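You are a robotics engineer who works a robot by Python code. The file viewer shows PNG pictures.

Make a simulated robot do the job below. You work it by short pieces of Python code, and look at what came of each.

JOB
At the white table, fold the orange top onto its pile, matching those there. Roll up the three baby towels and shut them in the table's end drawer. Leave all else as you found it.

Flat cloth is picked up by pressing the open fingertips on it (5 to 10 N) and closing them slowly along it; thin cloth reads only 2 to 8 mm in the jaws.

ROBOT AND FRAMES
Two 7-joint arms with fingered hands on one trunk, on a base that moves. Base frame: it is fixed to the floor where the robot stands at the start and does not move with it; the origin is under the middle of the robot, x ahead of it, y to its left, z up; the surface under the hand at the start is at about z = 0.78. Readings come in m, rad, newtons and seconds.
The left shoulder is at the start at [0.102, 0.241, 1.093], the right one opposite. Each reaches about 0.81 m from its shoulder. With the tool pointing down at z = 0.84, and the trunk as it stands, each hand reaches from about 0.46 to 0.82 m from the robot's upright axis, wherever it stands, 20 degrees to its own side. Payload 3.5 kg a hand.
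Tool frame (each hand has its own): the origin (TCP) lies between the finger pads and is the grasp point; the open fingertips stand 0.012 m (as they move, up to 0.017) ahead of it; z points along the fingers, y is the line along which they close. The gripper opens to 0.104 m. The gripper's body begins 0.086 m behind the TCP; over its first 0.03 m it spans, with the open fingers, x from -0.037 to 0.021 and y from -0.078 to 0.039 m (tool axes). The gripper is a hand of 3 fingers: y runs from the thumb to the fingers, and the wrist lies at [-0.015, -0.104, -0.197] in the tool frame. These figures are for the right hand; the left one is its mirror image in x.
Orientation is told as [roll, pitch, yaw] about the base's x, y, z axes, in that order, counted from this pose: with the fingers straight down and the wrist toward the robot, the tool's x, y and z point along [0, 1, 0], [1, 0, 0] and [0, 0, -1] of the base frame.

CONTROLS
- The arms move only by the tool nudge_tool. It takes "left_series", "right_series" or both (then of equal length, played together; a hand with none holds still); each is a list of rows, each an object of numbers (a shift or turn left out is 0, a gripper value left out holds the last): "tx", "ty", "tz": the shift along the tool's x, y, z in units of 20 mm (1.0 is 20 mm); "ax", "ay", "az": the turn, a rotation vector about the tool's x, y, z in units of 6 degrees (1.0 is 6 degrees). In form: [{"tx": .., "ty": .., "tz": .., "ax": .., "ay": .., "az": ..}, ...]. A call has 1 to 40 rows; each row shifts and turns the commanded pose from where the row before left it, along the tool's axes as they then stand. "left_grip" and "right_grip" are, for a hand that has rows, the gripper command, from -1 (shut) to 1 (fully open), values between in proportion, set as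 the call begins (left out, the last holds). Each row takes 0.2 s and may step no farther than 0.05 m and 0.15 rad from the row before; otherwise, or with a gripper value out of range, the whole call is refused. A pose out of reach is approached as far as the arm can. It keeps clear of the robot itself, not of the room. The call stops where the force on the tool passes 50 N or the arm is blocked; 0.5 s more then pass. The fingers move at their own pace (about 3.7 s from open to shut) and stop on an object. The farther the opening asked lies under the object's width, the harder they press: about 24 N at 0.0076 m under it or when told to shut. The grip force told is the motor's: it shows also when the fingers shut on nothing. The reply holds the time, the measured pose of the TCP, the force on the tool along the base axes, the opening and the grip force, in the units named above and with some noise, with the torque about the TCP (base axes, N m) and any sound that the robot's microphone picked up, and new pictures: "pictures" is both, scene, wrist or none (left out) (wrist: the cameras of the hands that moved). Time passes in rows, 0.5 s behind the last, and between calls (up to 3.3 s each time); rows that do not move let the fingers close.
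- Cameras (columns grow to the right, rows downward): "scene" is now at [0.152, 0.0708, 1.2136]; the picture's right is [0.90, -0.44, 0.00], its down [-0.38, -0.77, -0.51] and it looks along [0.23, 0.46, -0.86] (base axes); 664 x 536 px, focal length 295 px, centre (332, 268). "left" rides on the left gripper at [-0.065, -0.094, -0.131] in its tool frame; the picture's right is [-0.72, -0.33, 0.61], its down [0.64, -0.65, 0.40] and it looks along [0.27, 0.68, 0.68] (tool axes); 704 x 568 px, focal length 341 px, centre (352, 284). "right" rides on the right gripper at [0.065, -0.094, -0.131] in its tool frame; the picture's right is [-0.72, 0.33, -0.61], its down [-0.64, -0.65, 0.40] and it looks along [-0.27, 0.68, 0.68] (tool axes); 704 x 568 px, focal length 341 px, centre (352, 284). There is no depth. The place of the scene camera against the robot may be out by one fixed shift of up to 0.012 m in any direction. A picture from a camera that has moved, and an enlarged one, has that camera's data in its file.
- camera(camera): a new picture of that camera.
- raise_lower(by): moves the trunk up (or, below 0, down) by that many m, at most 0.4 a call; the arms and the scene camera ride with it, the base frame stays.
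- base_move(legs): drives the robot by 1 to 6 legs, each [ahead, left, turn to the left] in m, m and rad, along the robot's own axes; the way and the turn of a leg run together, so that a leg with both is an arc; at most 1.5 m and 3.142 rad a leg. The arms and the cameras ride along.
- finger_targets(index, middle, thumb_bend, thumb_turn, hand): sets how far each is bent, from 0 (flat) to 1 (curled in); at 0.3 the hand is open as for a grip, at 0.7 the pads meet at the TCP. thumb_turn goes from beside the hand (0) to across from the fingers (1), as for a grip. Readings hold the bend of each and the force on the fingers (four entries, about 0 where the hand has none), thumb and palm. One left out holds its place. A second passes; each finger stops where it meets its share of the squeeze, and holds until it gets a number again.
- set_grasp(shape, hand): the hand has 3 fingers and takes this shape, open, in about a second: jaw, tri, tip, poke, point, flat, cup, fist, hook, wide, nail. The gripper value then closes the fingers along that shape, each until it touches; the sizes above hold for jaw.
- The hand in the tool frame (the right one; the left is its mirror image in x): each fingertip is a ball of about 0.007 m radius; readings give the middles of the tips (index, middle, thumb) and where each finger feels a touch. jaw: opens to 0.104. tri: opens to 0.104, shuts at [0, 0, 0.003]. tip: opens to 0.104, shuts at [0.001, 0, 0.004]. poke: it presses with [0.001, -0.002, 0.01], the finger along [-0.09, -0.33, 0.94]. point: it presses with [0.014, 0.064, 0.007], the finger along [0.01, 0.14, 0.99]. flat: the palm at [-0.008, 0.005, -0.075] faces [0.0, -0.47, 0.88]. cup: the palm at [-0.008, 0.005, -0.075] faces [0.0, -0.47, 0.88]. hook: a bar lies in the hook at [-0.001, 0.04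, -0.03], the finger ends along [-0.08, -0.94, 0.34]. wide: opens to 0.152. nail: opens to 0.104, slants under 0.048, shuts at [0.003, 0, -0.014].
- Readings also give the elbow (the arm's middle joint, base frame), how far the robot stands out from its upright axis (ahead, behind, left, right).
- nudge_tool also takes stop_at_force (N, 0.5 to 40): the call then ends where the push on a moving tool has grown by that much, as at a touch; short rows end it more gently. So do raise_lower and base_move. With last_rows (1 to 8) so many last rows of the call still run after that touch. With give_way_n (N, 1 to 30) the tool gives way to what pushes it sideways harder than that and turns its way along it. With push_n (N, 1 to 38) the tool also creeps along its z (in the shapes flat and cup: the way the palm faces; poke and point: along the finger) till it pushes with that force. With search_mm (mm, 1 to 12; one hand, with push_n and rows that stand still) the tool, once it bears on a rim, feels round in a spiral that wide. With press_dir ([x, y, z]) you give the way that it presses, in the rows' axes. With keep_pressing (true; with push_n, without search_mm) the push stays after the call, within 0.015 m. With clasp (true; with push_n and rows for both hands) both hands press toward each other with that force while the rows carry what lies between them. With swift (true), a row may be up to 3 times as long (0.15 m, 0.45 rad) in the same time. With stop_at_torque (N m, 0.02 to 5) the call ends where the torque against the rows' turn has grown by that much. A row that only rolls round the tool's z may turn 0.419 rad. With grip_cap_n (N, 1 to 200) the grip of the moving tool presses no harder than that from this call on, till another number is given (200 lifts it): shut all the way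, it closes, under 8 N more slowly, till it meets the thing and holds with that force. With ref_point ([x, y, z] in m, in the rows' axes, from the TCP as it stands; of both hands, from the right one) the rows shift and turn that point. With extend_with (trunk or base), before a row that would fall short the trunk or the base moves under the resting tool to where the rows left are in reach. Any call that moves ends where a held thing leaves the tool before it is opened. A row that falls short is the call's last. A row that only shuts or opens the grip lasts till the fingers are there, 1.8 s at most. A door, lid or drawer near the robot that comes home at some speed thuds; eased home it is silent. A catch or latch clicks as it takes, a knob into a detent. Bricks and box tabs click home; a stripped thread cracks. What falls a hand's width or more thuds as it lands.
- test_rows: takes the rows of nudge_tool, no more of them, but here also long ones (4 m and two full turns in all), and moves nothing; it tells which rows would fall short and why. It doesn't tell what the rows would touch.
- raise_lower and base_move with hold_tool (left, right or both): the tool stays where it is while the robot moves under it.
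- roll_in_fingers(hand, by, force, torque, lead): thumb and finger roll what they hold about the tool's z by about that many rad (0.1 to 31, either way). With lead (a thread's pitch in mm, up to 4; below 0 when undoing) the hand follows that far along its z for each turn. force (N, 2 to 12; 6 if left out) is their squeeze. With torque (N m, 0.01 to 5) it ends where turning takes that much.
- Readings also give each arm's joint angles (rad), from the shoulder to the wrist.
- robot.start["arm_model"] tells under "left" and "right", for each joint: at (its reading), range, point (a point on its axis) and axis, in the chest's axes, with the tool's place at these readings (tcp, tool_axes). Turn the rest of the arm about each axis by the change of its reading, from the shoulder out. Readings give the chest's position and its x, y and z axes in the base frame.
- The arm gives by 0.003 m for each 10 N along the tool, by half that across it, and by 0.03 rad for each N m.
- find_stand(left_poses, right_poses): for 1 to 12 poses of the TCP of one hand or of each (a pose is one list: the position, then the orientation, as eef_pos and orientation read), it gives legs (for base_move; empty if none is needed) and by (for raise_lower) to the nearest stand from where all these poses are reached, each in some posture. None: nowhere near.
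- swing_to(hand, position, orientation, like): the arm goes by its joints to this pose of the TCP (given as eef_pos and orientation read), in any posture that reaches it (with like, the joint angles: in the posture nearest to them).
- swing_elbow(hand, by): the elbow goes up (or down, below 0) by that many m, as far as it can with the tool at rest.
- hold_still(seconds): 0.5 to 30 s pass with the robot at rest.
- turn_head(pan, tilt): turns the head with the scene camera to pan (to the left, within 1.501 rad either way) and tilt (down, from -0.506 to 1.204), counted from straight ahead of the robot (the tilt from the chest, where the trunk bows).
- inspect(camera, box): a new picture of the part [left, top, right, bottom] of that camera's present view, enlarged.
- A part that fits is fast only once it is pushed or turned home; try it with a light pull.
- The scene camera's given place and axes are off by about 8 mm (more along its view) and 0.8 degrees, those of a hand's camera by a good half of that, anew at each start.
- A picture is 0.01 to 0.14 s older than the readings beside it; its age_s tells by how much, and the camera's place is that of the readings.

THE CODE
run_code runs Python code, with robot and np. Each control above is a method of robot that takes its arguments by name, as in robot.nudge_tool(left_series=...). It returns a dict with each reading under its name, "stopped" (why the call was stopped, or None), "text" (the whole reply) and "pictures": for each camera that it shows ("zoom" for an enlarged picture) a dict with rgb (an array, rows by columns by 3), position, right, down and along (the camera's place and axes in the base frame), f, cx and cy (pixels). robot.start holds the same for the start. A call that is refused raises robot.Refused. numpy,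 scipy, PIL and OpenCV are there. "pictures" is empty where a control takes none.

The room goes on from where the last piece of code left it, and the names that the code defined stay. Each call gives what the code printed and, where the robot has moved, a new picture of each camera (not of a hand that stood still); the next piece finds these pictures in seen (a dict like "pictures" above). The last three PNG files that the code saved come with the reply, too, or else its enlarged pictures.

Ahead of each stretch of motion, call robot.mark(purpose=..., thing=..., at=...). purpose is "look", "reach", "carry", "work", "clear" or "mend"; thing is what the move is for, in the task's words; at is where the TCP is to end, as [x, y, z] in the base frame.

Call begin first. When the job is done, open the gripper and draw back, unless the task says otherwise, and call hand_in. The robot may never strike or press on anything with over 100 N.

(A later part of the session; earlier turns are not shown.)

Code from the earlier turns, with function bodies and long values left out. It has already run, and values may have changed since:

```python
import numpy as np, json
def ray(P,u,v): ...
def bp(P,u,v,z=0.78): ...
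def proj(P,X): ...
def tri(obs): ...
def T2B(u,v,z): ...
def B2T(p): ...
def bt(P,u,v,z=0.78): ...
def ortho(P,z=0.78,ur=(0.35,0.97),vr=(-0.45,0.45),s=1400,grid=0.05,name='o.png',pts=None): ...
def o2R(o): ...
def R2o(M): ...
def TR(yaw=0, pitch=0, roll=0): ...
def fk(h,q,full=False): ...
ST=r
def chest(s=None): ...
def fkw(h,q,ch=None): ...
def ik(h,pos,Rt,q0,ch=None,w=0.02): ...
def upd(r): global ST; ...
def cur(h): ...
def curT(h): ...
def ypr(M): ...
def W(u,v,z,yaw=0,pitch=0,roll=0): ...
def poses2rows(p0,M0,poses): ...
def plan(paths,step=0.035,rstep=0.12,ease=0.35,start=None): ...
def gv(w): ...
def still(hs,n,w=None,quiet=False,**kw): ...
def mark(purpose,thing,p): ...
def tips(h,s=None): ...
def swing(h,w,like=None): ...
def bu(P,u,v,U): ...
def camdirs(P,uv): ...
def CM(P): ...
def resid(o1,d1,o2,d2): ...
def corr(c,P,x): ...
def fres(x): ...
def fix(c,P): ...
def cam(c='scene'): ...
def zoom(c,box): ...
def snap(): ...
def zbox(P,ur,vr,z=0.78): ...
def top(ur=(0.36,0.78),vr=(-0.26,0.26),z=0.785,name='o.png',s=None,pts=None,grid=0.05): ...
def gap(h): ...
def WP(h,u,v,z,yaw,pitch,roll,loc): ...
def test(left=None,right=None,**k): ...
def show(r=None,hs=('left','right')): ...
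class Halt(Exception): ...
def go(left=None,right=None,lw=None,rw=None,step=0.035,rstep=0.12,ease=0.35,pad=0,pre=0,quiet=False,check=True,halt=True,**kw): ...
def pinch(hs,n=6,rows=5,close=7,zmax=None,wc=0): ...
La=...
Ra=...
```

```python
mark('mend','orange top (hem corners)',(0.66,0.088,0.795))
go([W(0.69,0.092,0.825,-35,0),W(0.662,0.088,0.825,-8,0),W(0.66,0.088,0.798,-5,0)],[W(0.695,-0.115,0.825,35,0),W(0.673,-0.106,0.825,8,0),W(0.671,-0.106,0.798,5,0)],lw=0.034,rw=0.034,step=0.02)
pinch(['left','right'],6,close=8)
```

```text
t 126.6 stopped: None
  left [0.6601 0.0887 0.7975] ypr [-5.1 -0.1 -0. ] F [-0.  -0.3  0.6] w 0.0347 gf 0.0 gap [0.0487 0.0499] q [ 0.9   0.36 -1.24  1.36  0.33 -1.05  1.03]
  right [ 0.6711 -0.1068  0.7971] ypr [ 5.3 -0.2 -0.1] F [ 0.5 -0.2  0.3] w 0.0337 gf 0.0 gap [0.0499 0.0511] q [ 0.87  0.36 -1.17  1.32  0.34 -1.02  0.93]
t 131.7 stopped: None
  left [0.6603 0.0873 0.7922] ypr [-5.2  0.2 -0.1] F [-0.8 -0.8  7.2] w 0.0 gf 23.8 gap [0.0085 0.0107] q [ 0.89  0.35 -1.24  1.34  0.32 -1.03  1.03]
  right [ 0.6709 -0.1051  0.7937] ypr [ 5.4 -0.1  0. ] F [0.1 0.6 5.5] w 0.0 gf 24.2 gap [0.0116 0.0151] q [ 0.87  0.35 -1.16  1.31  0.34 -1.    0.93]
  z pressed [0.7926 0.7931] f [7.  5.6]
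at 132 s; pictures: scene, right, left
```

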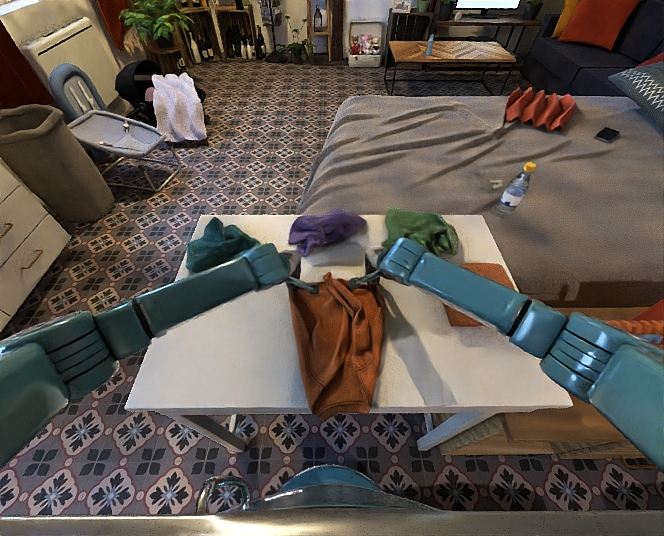

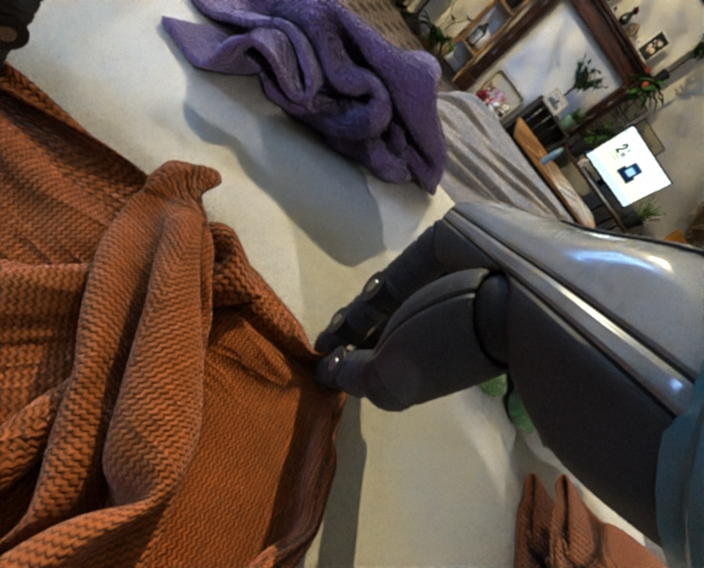

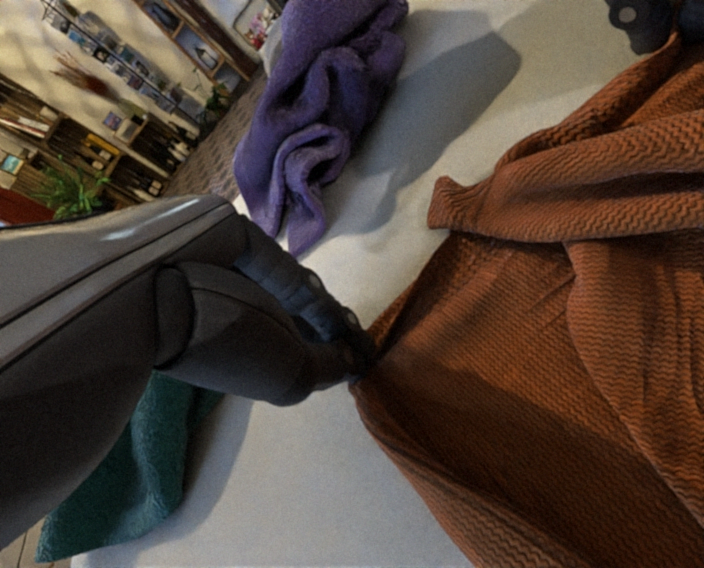

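```python
mark('work','orange top (draw on and fold the hem corners in)',(0.70,0.088,0.803))
go([W(0.668,0.088,0.803,-7,0),W(0.70,0.088,0.805,-10,0)],[W(0.676,-0.106,0.803,7,0),W(0.703,-0.106,0.805,10,0)],step=0.012,pad=2)
```

```text
t 133.6 stopped: None
  left [0.6997 0.0892 0.8018] ypr [-9.8 -0.4  0. ] F [-0.4 -0.1  0.2] w 0.0 gf 6.7 gap [0.0109 0.0113] q [ 0.98  0.29 -1.23  1.15  0.47 -0.91  0.83]
  right [ 0.703  -0.1075  0.8022] ypr [ 9.7 -0.   0. ] F [ 0.  -0.1  0.1] w 0.0 gf 24.0 gap [0.0116 0.0151] q [ 0.94  0.31 -1.16  1.16  0.46 -0.91  0.76]
at 134 s; pictures: scene, right, left
```

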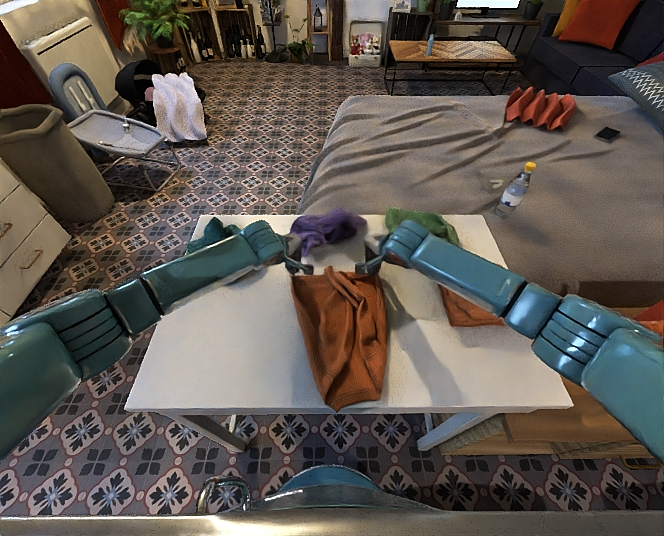

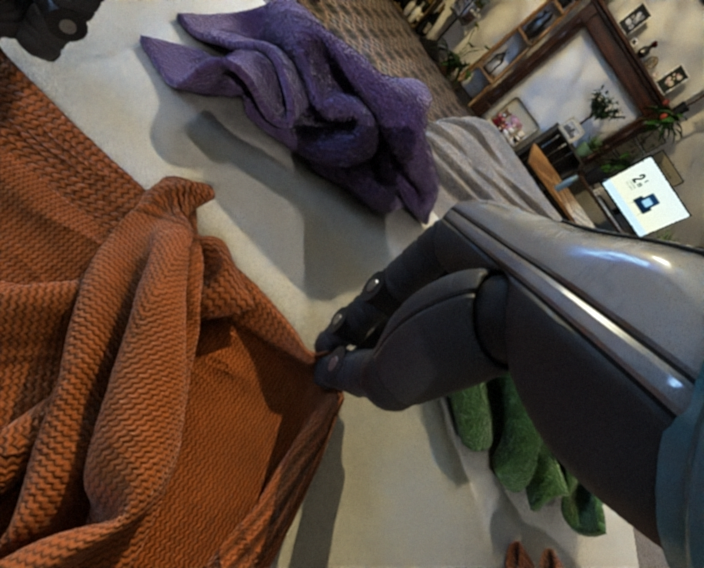

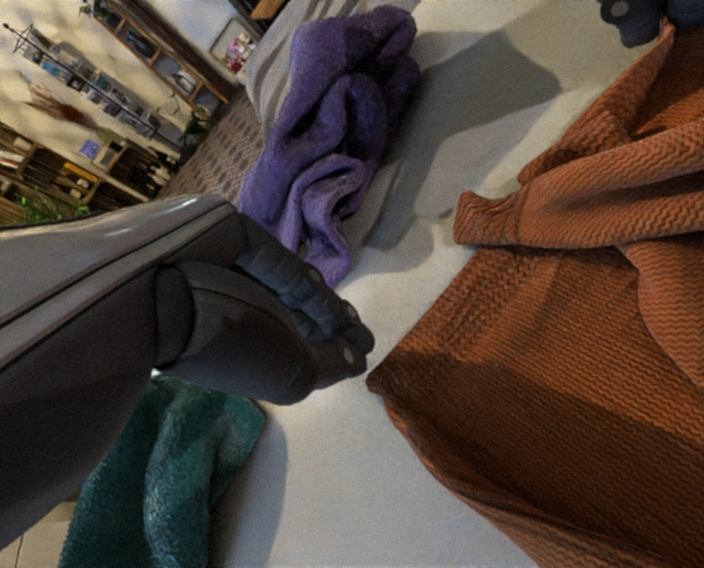

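```python
ZS=top(ur=(0.37,0.77),vr=(-0.21,0.21))
P=cam('left');print(bt(P,367,381,0.785),bt(P,400,428,0.787),bt(P,470,250,0.785))
```

```text
[0.69494173 0.09997033 0.785     ] [0.6642499  0.09834563 0.787     ] [0.70319986 0.01589736 0.785     ]
at 134 s; pictures: o.png
```

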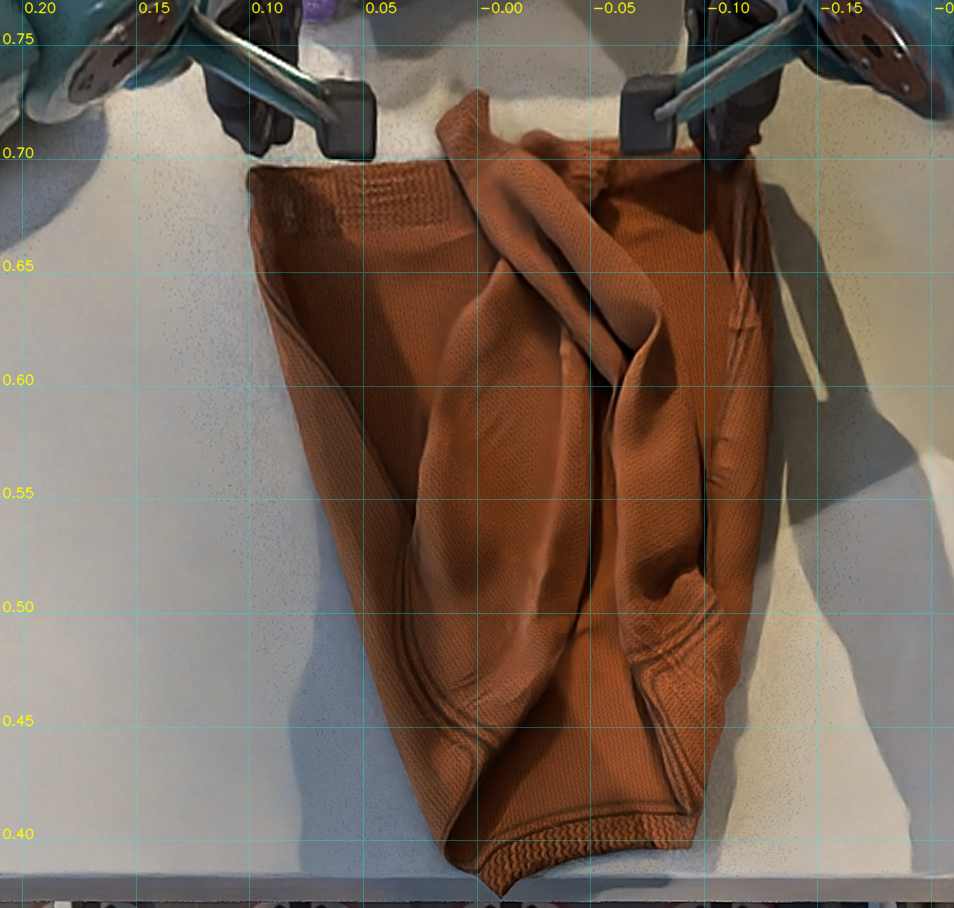

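```python
def pinch2(paths,n=6,close=8,rows=5,wc=0):
    # press, then close while the hands shift along the table; paths: hand -> (du,dv)
    hs=list(paths);f0={h:ST[h+'_contact_force'][2] for h in hs};off=max(0,max(f0.values()))
    still(hs,rows,push_n=float(n+off),quiet=True)
    for k in range(3):
        if all(ST[h+'_contact_force'][2]-f0[h]>0.6*n for h in hs): break
        still(hs,3,push_n=float(n+off),quiet=True)
    z=[curT(h)[2] for h in hs];f=[ST[h+'_contact_force'][2]-f0[h] for h in hs];a={}
    for h in hs:
        p,M=cur(h);d=T2B(*paths[h],0)
        a[h+'_series']=poses2rows(p,M,[(p+d*(k+1)/close,M) for k in range(close)])+[{'tx':0.0}]*2;a[h+'_grip']=gv(wc)
    r=upd(robot.nudge_tool(**a,push_n=float(n+off)));show(r,tuple(hs))
    print('  z pressed',np.round(z,4),'f',np.round(f,1))
mark('mend','orange top (left hem corner)',(0.664,0.068,0.795))
go([W(0.69,0.09,0.83,-35,0),W(0.662,0.086,0.828,-75,0),W(0.662,0.086,0.798,-78,0)],None,lw=0.046,step=0.02)
pinch2({'left':(0.004,-0.018)},6,close=8)
```

```text
t 137.0 stopped: None
  left [0.6612 0.0858 0.7969] ypr [-78.1   0.2  -0. ] F [-3.7  0.1  1.7] w 0.0459 gf 0.0 gap [0.061  0.0632] q [ 1.06  0.28 -1.22  0.8   1.65 -0.93 -1.15]
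t 140.6 stopped: None
  left [0.6669 0.0668 0.7932] ypr [-78.    0.3   0.2] F [-2.8 -0.5  7.7] w 0.0 gf 23.7 gap [0.0154 0.0176] q [ 1.07  0.2  -1.2   0.7   1.64 -0.92 -1.18]
  z pressed [0.7929] f [4.9]
at 141 s; pictures: scene, left
```

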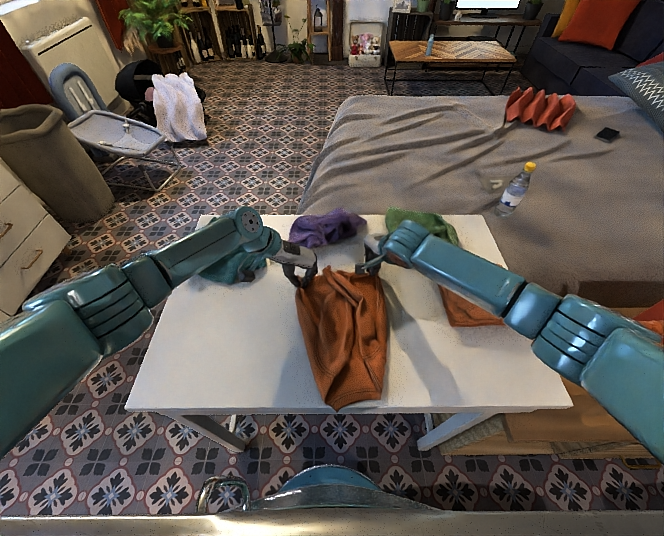

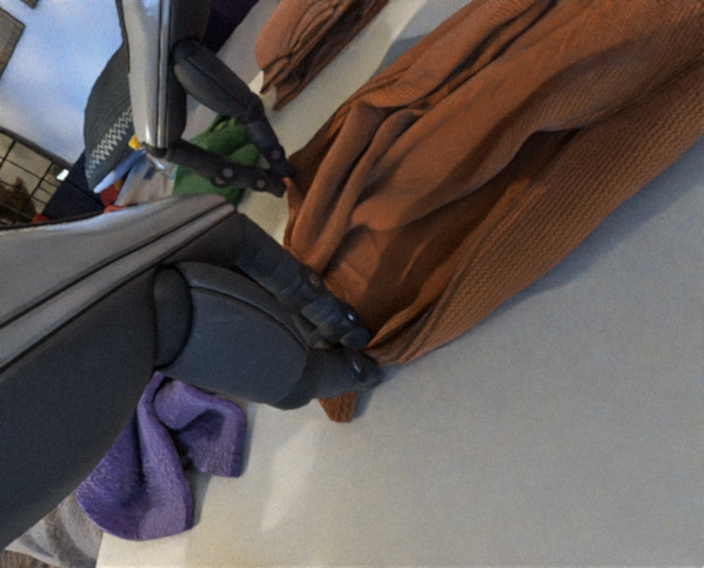

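```python
L=[W(0.675,0.066,0.805,-78,0),W(0.684,0.058,0.822,-76,0),W(0.684,0.042,0.82,-74,-3),W(0.684,0.034,0.806,-72,-6)]
Rr=[W(0.704,-0.107,0.805,10,0),W(0.705,-0.10,0.825,14,0),W(0.706,-0.085,0.83,18,0),W(0.706,-0.075,0.82,20,0)]
mark('work','orange top (fold the hem corners in)',(0.684,0.034,0.806))
go(L,Rr,step=0.01)
ZS=top(ur=(0.37,0.77),vr=(-0.21,0.21))
```

```text
t 142.9 stopped: None
  left [0.6826 0.0355 0.8028] ypr [-71.8  -6.3  -0.1] F [-3.5  0.1  1.9] w 0.0 gf 24.5 gap [0.0141 0.0176] q [ 1.16  0.02 -1.26  0.51  1.53 -0.92 -0.99]
  right [ 0.706  -0.0748  0.8198] ypr [20.3 -0.  -0.2] F [ 0.5 -0.2  0.3] w 0.0 gf 24.5 gap [0.0124 0.0151] q [ 1.    0.27 -1.18  1.13  0.59 -0.87  0.55]
at 143 s; pictures: scene, right, left, o.png
```

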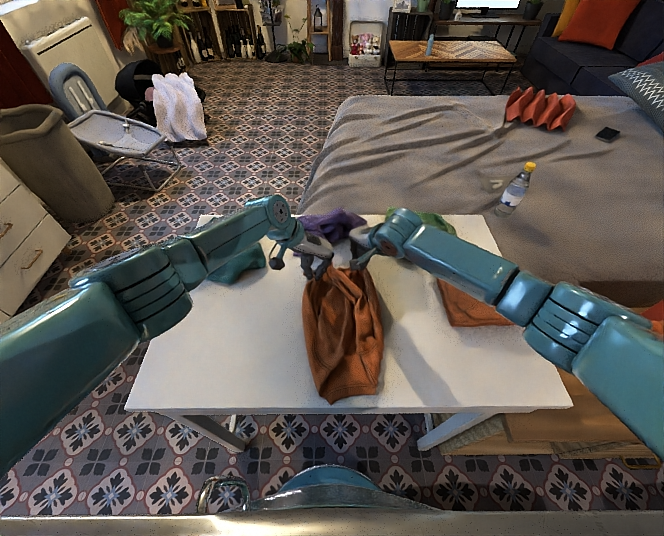

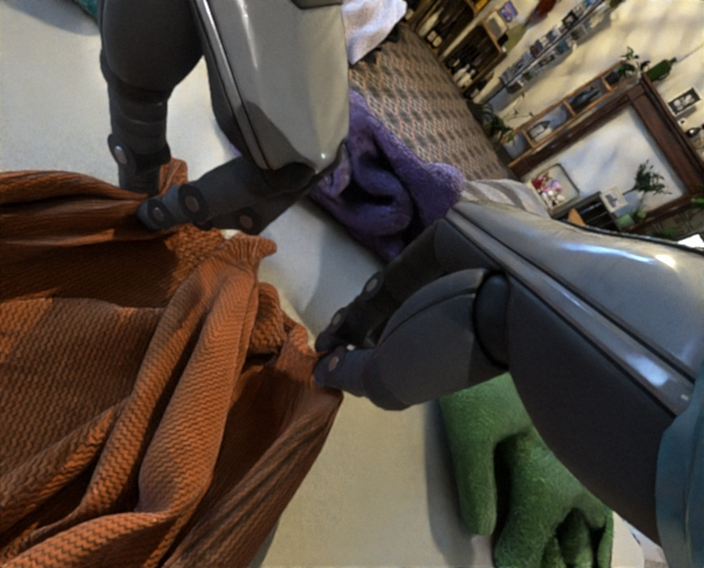

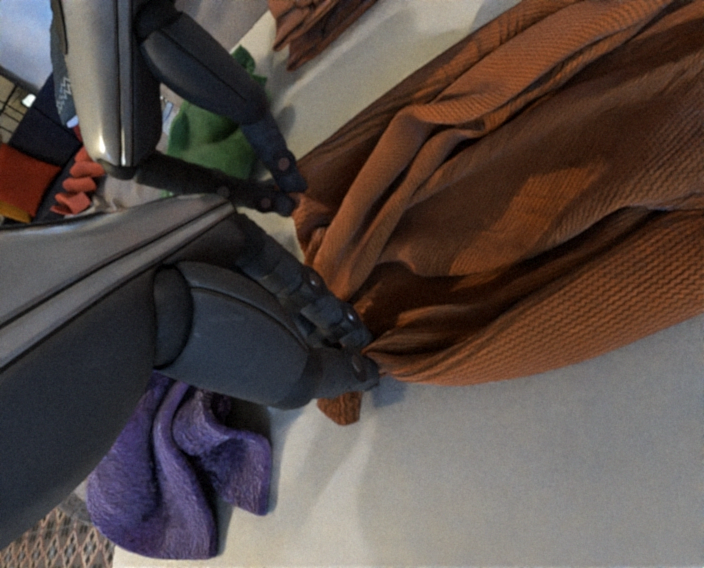

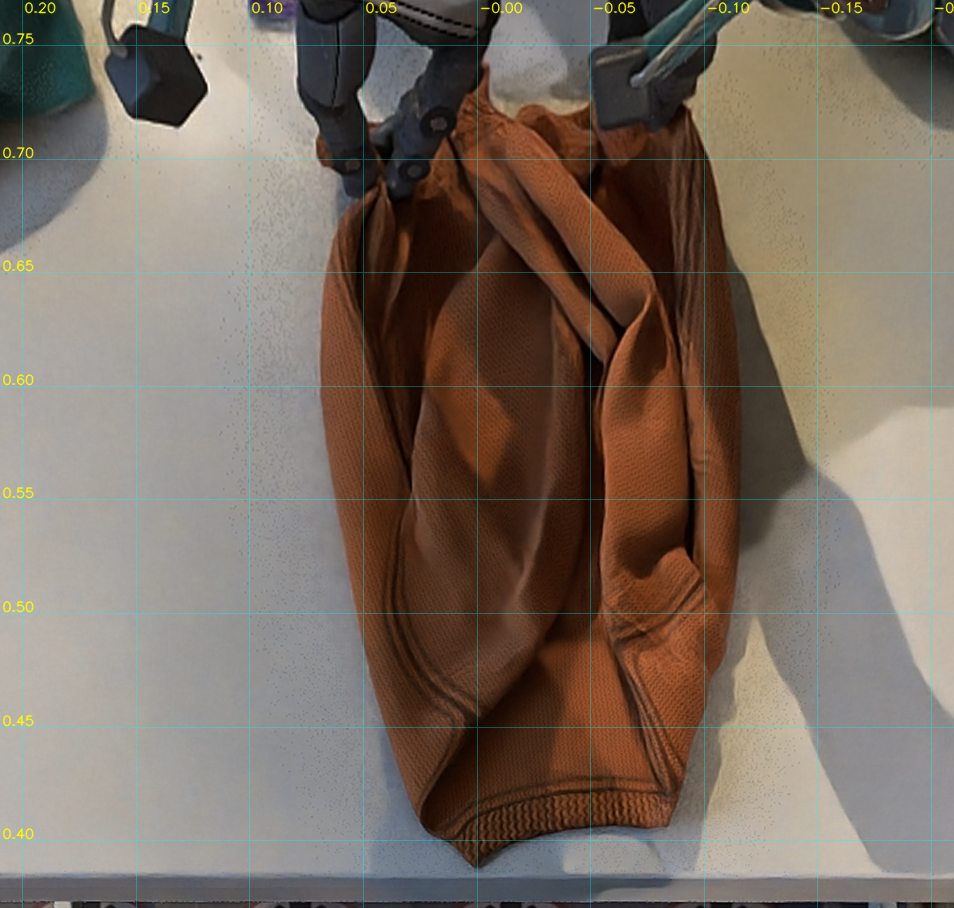

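```python
mark('clear','orange top (hem)',(0.62,0.13,0.88))
still(['left'],4,w=0.02,quiet=True)
go([W(0.681,0.04,0.84,-70,-3),W(0.63,0.12,0.875,-50,0)],[W(0.708,-0.064,0.818,22,0,-5),W(0.71,-0.058,0.804,25,0,-8)],step=0.025)
still(['right'],4,w=0.022,quiet=True)
go([W(0.59,0.15,0.88,-42,0),W(0.53,0.17,0.88,-35,0)],[W(0.706,-0.062,0.845,25,0,-5),W(0.55,-0.19,0.885,30,0)],lw=0.04,rw=0.04)
ZS=top(ur=(0.37,0.77),vr=(-0.21,0.21))
```

```text
t 146.7 stopped: None
  left [0.6298 0.1199 0.8746] ypr [-50.    0.1   0.2] F [-2.1  0.3  1.1] w 0.0184 gf 0.0 gap [0.0362 0.0373] q [ 1.1   0.67 -1.33  1.58  1.12 -0.8   0.01]
  right [ 0.7099 -0.058   0.8033] ypr [24.8 -0.2 -7.9] F [0.9 0.  0. ] w 0.0 gf 24.5 gap [0.0124 0.0151] q [ 1.01  0.17 -1.24  1.01  0.49 -0.85  0.51]
t 150.6 stopped: None
  left [0.5304 0.1705 0.8799] ypr [-34.8   0.1  -0.1] F [-1.3 -0.3  0.6] w 0.0384 gf 0.1 gap [0.0547 0.0565] q [ 0.91  0.98 -1.29  2.1   0.68 -0.9   0.62]
  right [ 0.5496 -0.1902  0.8847] ypr [30.1  0.2 -0.3] F [ 1.6  0.3 -0.8] w 0.0401 gf 0.1 gap [0.0551 0.0566] q [ 0.83  0.97 -1.15  2.06  0.69 -0.95  0.6 ]
at 151 s; pictures: scene, right, left, o.png
```

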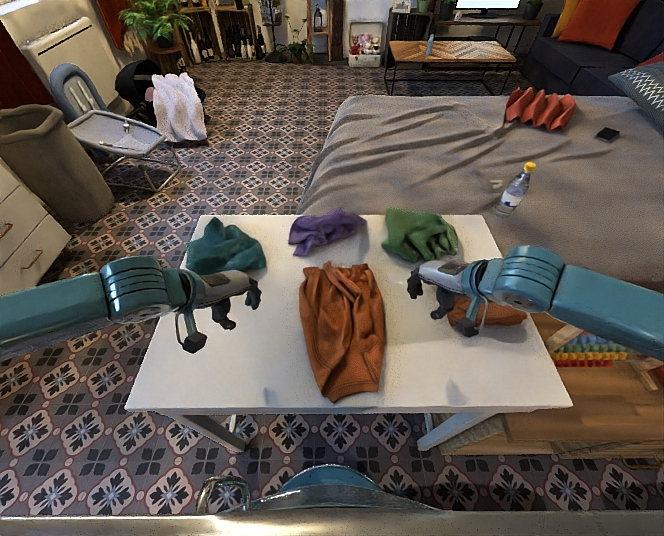

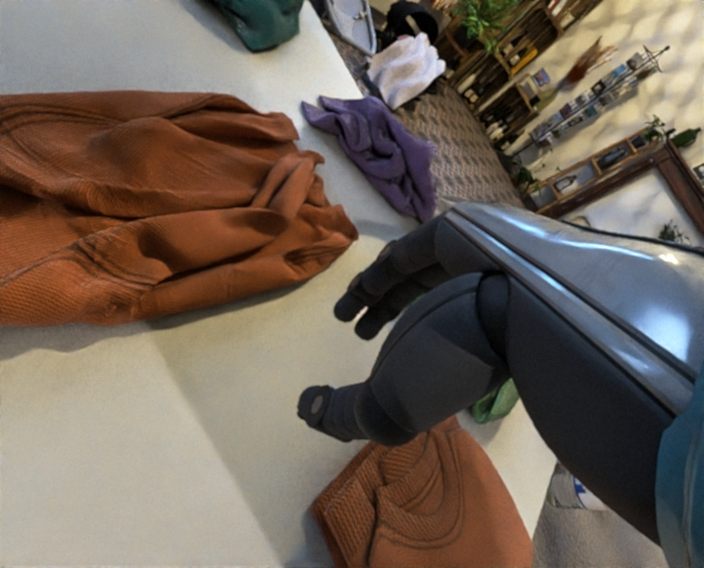

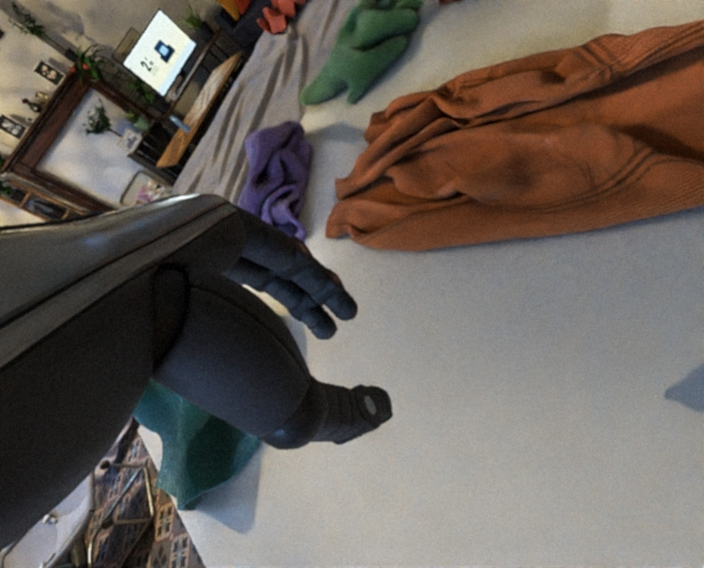

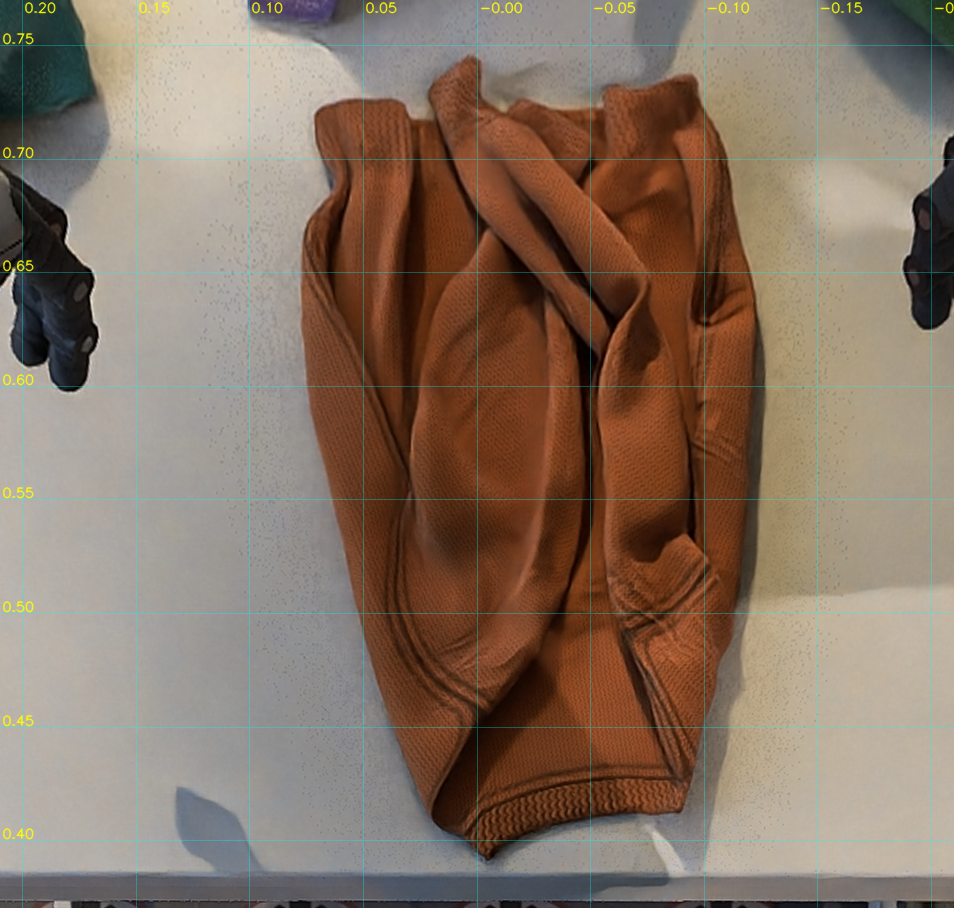

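```python
mark('reach','orange top (side edges at the chest)',(0.625,0.07,0.795))
go([W(0.60,0.11,0.85,-70,0),W(0.622,0.07,0.825,-85,0),W(0.622,0.07,0.797,-85,0)],[W(0.60,-0.15,0.85,65,0),W(0.618,-0.114,0.825,80,0),W(0.618,-0.114,0.797,80,0)],lw=0.03,rw=0.03,step=0.025)
pinch2({'left':(0,-0.008),'right':(0.001,0.008)},4,close=6)
```

```text
t 152.9 stopped: None
  left [0.6213 0.0691 0.7964] ypr [-85.2   0.2  -0.2] F [-3.7 -0.2  2.2] w 0.0306 gf 0.1 gap [0.0443 0.0466] q [ 1.06  0.35 -1.34  1.01  1.69 -0.9  -1.11]
  right [ 0.6182 -0.1135  0.7965] ypr [80.   0.4  0.4] F [ 2.8 -0.5 -0.6] w 0.0299 gf 0.1 gap [0.0451 0.0473] q [ 1.    0.47 -1.25  1.12  1.62 -0.9  -1.04]
t 156.8 stopped: None
  left [0.6213 0.0614 0.7926] ypr [-85.2   0.2  -0. ] F [-3.9  0.   4.6] w 0.0 gf 24.0 gap [0.0113 0.0118] q [ 1.06  0.33 -1.34  0.98  1.68 -0.9  -1.12]
  right [ 0.6194 -0.104   0.7934] ypr [80.   0.6  0.1] F [1.8 0.6 5.8] w 0.0 gf 24.2 gap [0.0146 0.0169] q [ 0.99  0.44 -1.24  1.1   1.61 -0.89 -1.05]
  z pressed [0.7931 0.7927] f [3.  6.2]
at 157 s; pictures: scene, right, left
```

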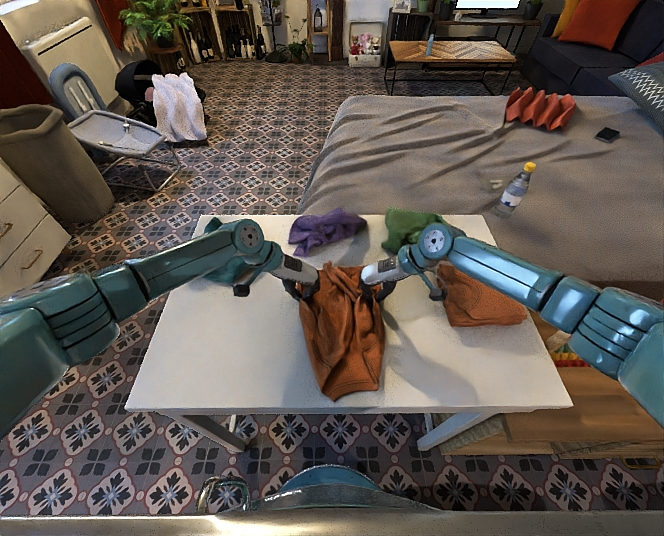

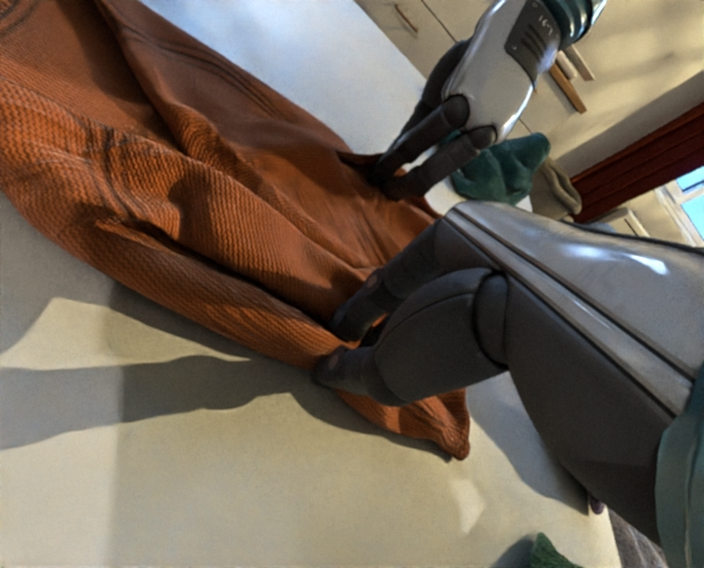

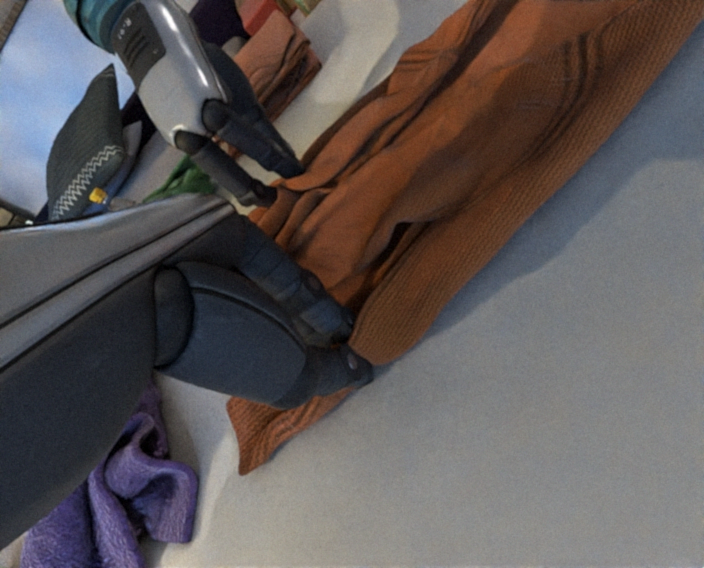

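```python
L=[W(0.621,0.058,0.815,-85,0),W(0.621,0.045,0.826,-85,0),W(0.621,0.03,0.82,-85,0),W(0.621,0.026,0.808,-85,0)]
Rr=[W(0.619,-0.102,0.815,80,0),W(0.619,-0.092,0.826,80,0),W(0.619,-0.08,0.822,80,0),W(0.619,-0.078,0.812,80,0)]
mark('work','orange top (turn the sides further in)',(0.621,0.026,0.808))
go(L,Rr,step=0.01)
ZS=top(ur=(0.37,0.77),vr=(-0.21,0.21))
```

```text
t 159.1 stopped: None
  left [0.6208 0.0262 0.8068] ypr [-84.7  -0.3  -0.1] F [-3.8  0.3  1.9] w 0.0 gf 24.5 gap [0.0113 0.0118] q [ 1.09  0.27 -1.35  1.    1.61 -0.89 -1.  ]
  right [ 0.6189 -0.0799  0.8084] ypr [80.  -0.3 -0.1] F [ 2.6 -0.4 -0.4] w 0.0 gf 23.6 gap [0.0142 0.0167] q [ 1.02  0.42 -1.26  1.15  1.54 -0.9  -0.92]
at 159 s; pictures: scene, right, left, o.png
```

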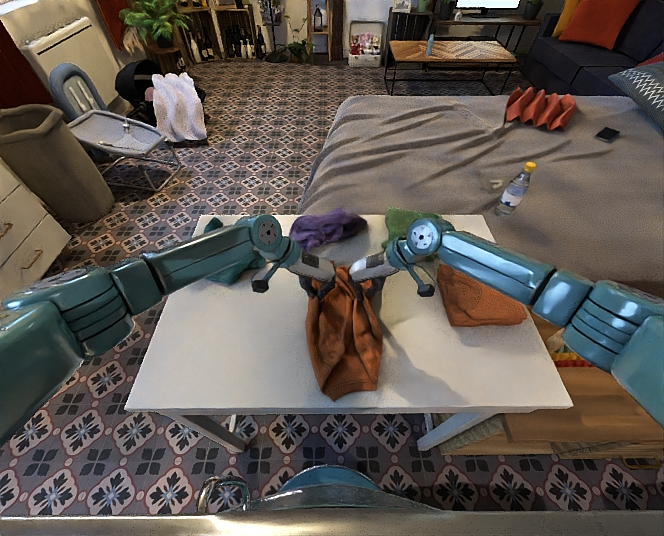

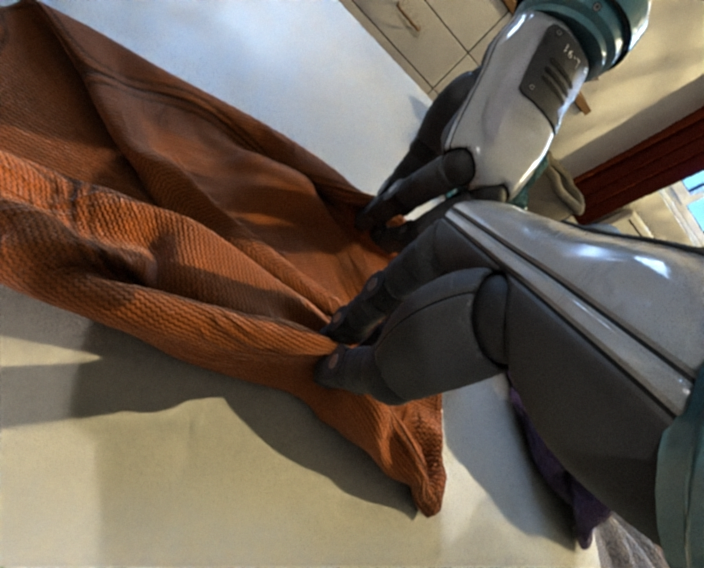

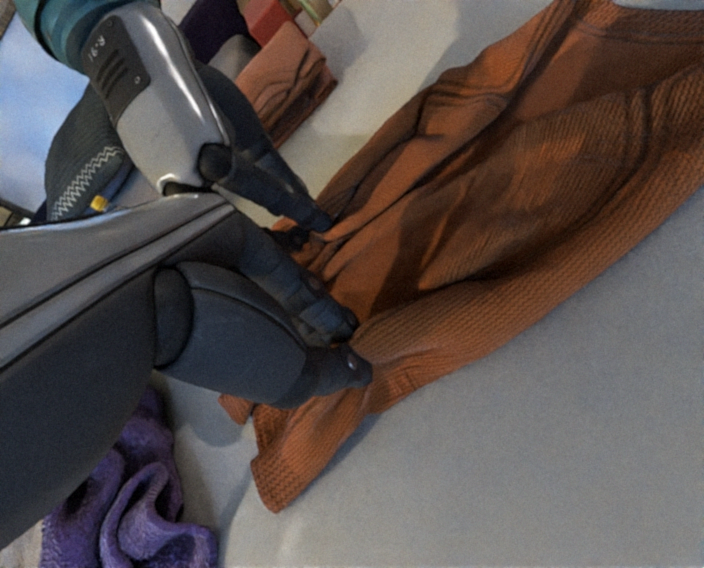

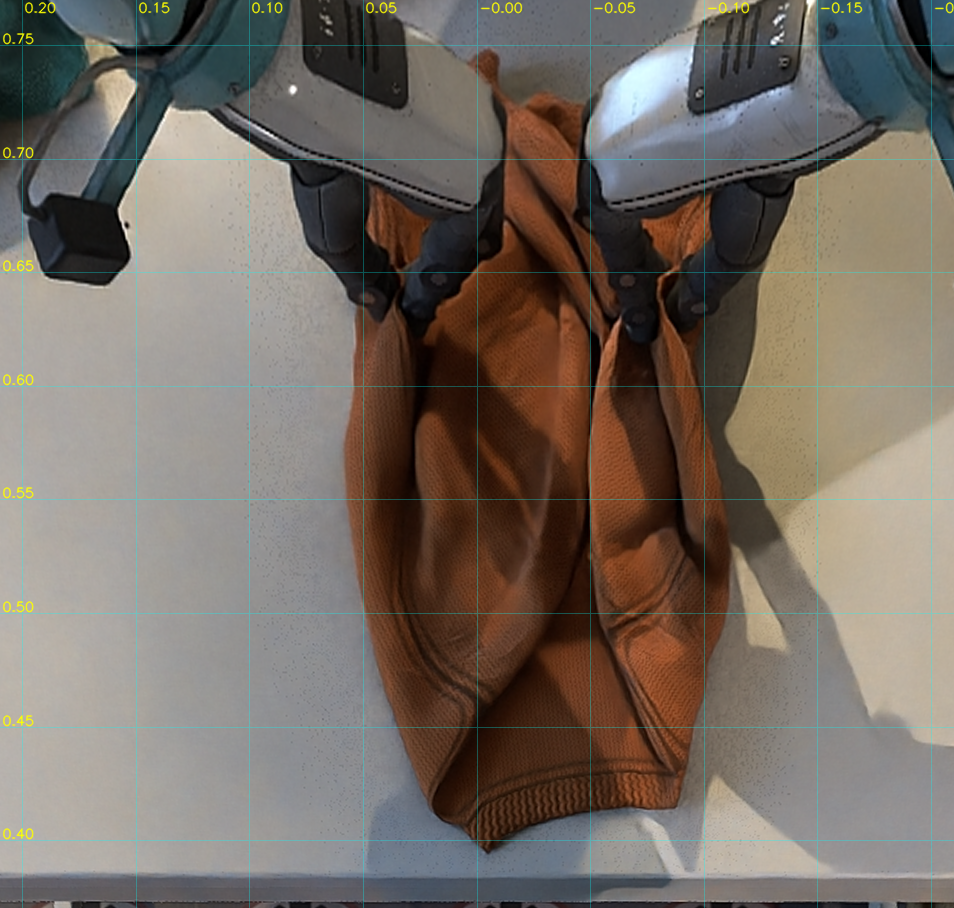

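```python
mark('clear','orange top (sides)',(0.52,0.14,0.88))
go([W(0.621,0.025,0.798,-85,0)],[W(0.619,-0.078,0.799,80,0)],step=0.01,quiet=True)
still(['left','right'],4,w=0.016,quiet=True)
go([W(0.62,0.028,0.835,-85,0),W(0.58,0.10,0.875,-60,0),W(0.50,0.15,0.875,-38,0)],[W(0.618,-0.08,0.835,80,0),W(0.58,-0.15,0.875,58,0),W(0.50,-0.19,0.875,38,0)],step=0.03)
ZS=top(ur=(0.37,0.77),vr=(-0.21,0.21))
```

```text
t 164.7 stopped: None
  left [0.4999 0.1503 0.8752] ypr [-38.    0.4   0. ] F [-1.5 -0.3  0.7] w 0.0173 gf 0.0 gap [0.0309 0.0327] q [ 0.87  0.98 -1.32  2.19  0.59 -0.93  0.67]
  right [ 0.5012 -0.1907  0.8748] ypr [38.   0.3  0.2] F [ 1.7 -0.6 -0.6] w 0.0163 gf 0.0 gap [0.031  0.0334] q [ 0.76  1.08 -1.18  2.18  0.69 -0.85  0.52]
at 165 s; pictures: scene, right, left, o.png
```

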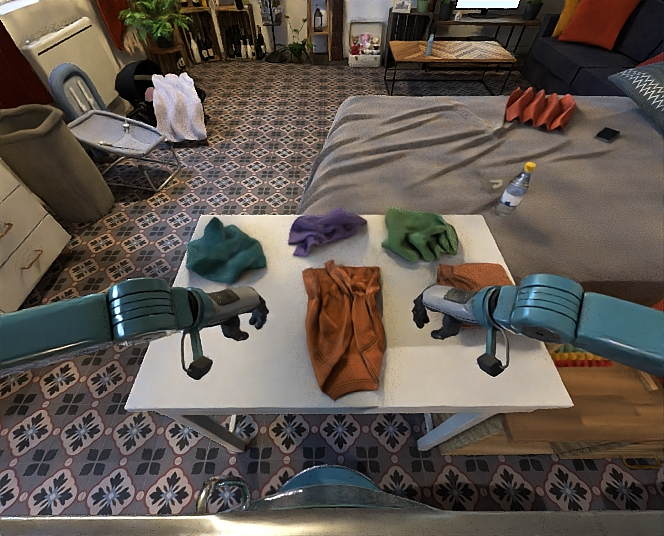

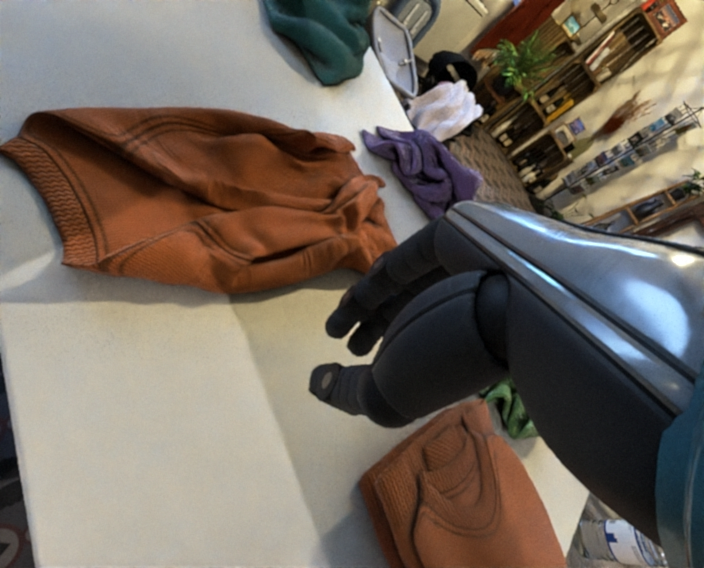

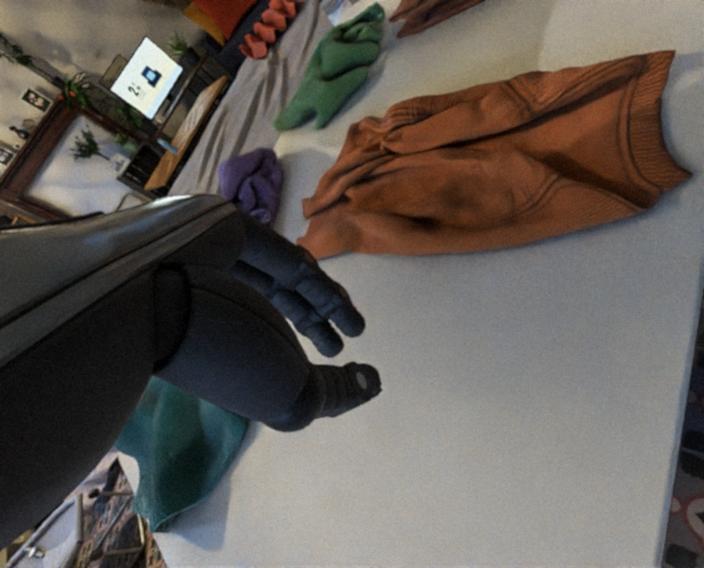

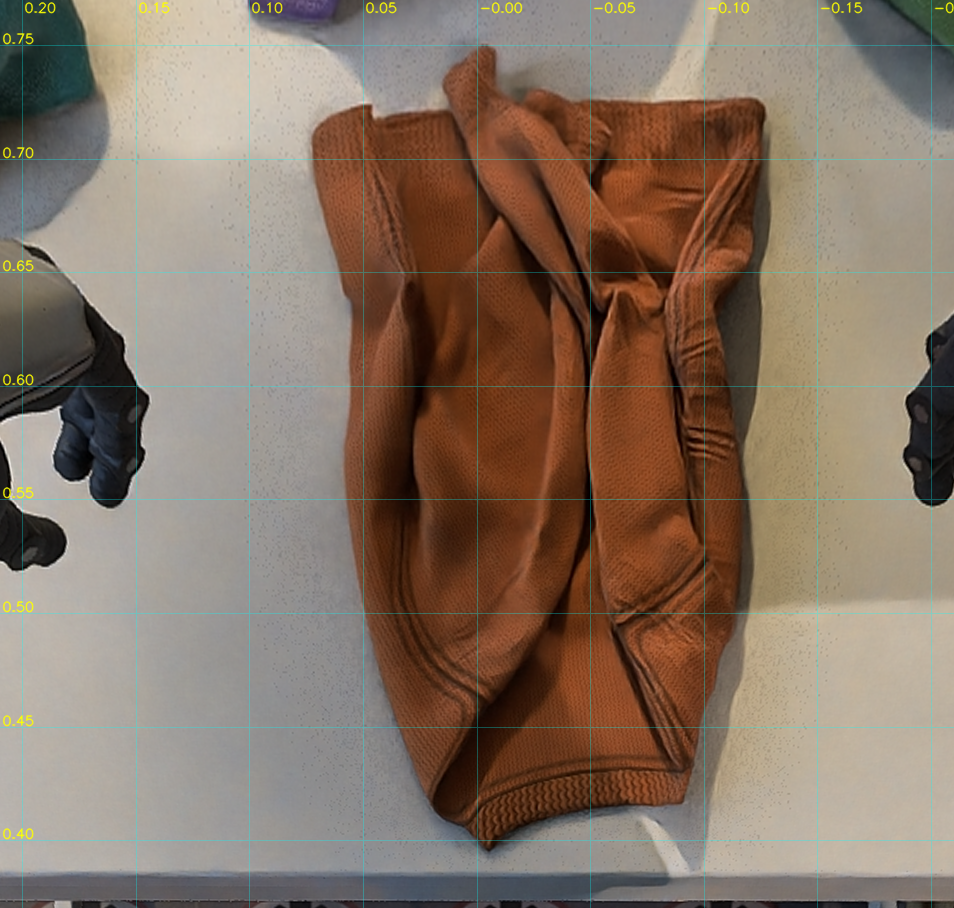

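```python
mark('reach','orange top (right hem corner)',(0.702,-0.114,0.795))
go(None,[W(0.66,-0.13,0.86,62,0),W(0.701,-0.115,0.825,72,0),W(0.701,-0.115,0.797,72,0)],rw=0.03,step=0.03)
pinch2({'right':(0.003,0.010)},5,close=6)
if min(gap('right'))>0.0105:
    mark('work','orange top (fold the hem corner in)',(0.705,-0.062,0.803))
    go(None,[W(0.704,-0.103,0.815,70,0),W(0.704,-0.088,0.828,66,-2),W(0.705,-0.068,0.82,60,-6),W(0.705,-0.06,0.803,55,-10)],step=0.011)
zoom('right',[200,230,500,472])
```

```text
t 167.2 stopped: None
  right [ 0.6997 -0.1138  0.7957] ypr [72.2 -0.1  0.2] F [ 2.2 -0.5 -0.5] w 0.0296 gf 0.0 gap [0.0455 0.0473] q [ 1.14  0.1  -1.09  0.33  1.69 -0.98 -1.38]
t 169.9 stopped: None
  right [ 0.6996 -0.1079  0.7931] ypr [72.1  0.1  0. ] F [2.8 0.7 5.2] w 0.0105 gf 0.0 gap [0.0251 0.0255] q [ 1.15  0.06 -1.07  0.26  1.7  -0.97 -1.42]
  | right hand out of reach, approached as far as the arm can: row 3 (row 3: the arm is stretched; short by 0.0 m and 0.0 rad)
  z pressed [0.7932] f [6.1]
t 173.0 stopped: None
  right [ 0.705  -0.0616  0.8009] ypr [ 55.1 -10.2   0. ] F [ 1.8 -0.5  0.3] w 0.0 gf 24.1 gap [0.0124 0.0131] q [ 1.19 -0.03 -1.26  0.38  1.41 -0.86 -0.71]
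at 173 s; pictures: scene, right, 211_zoom.png
```

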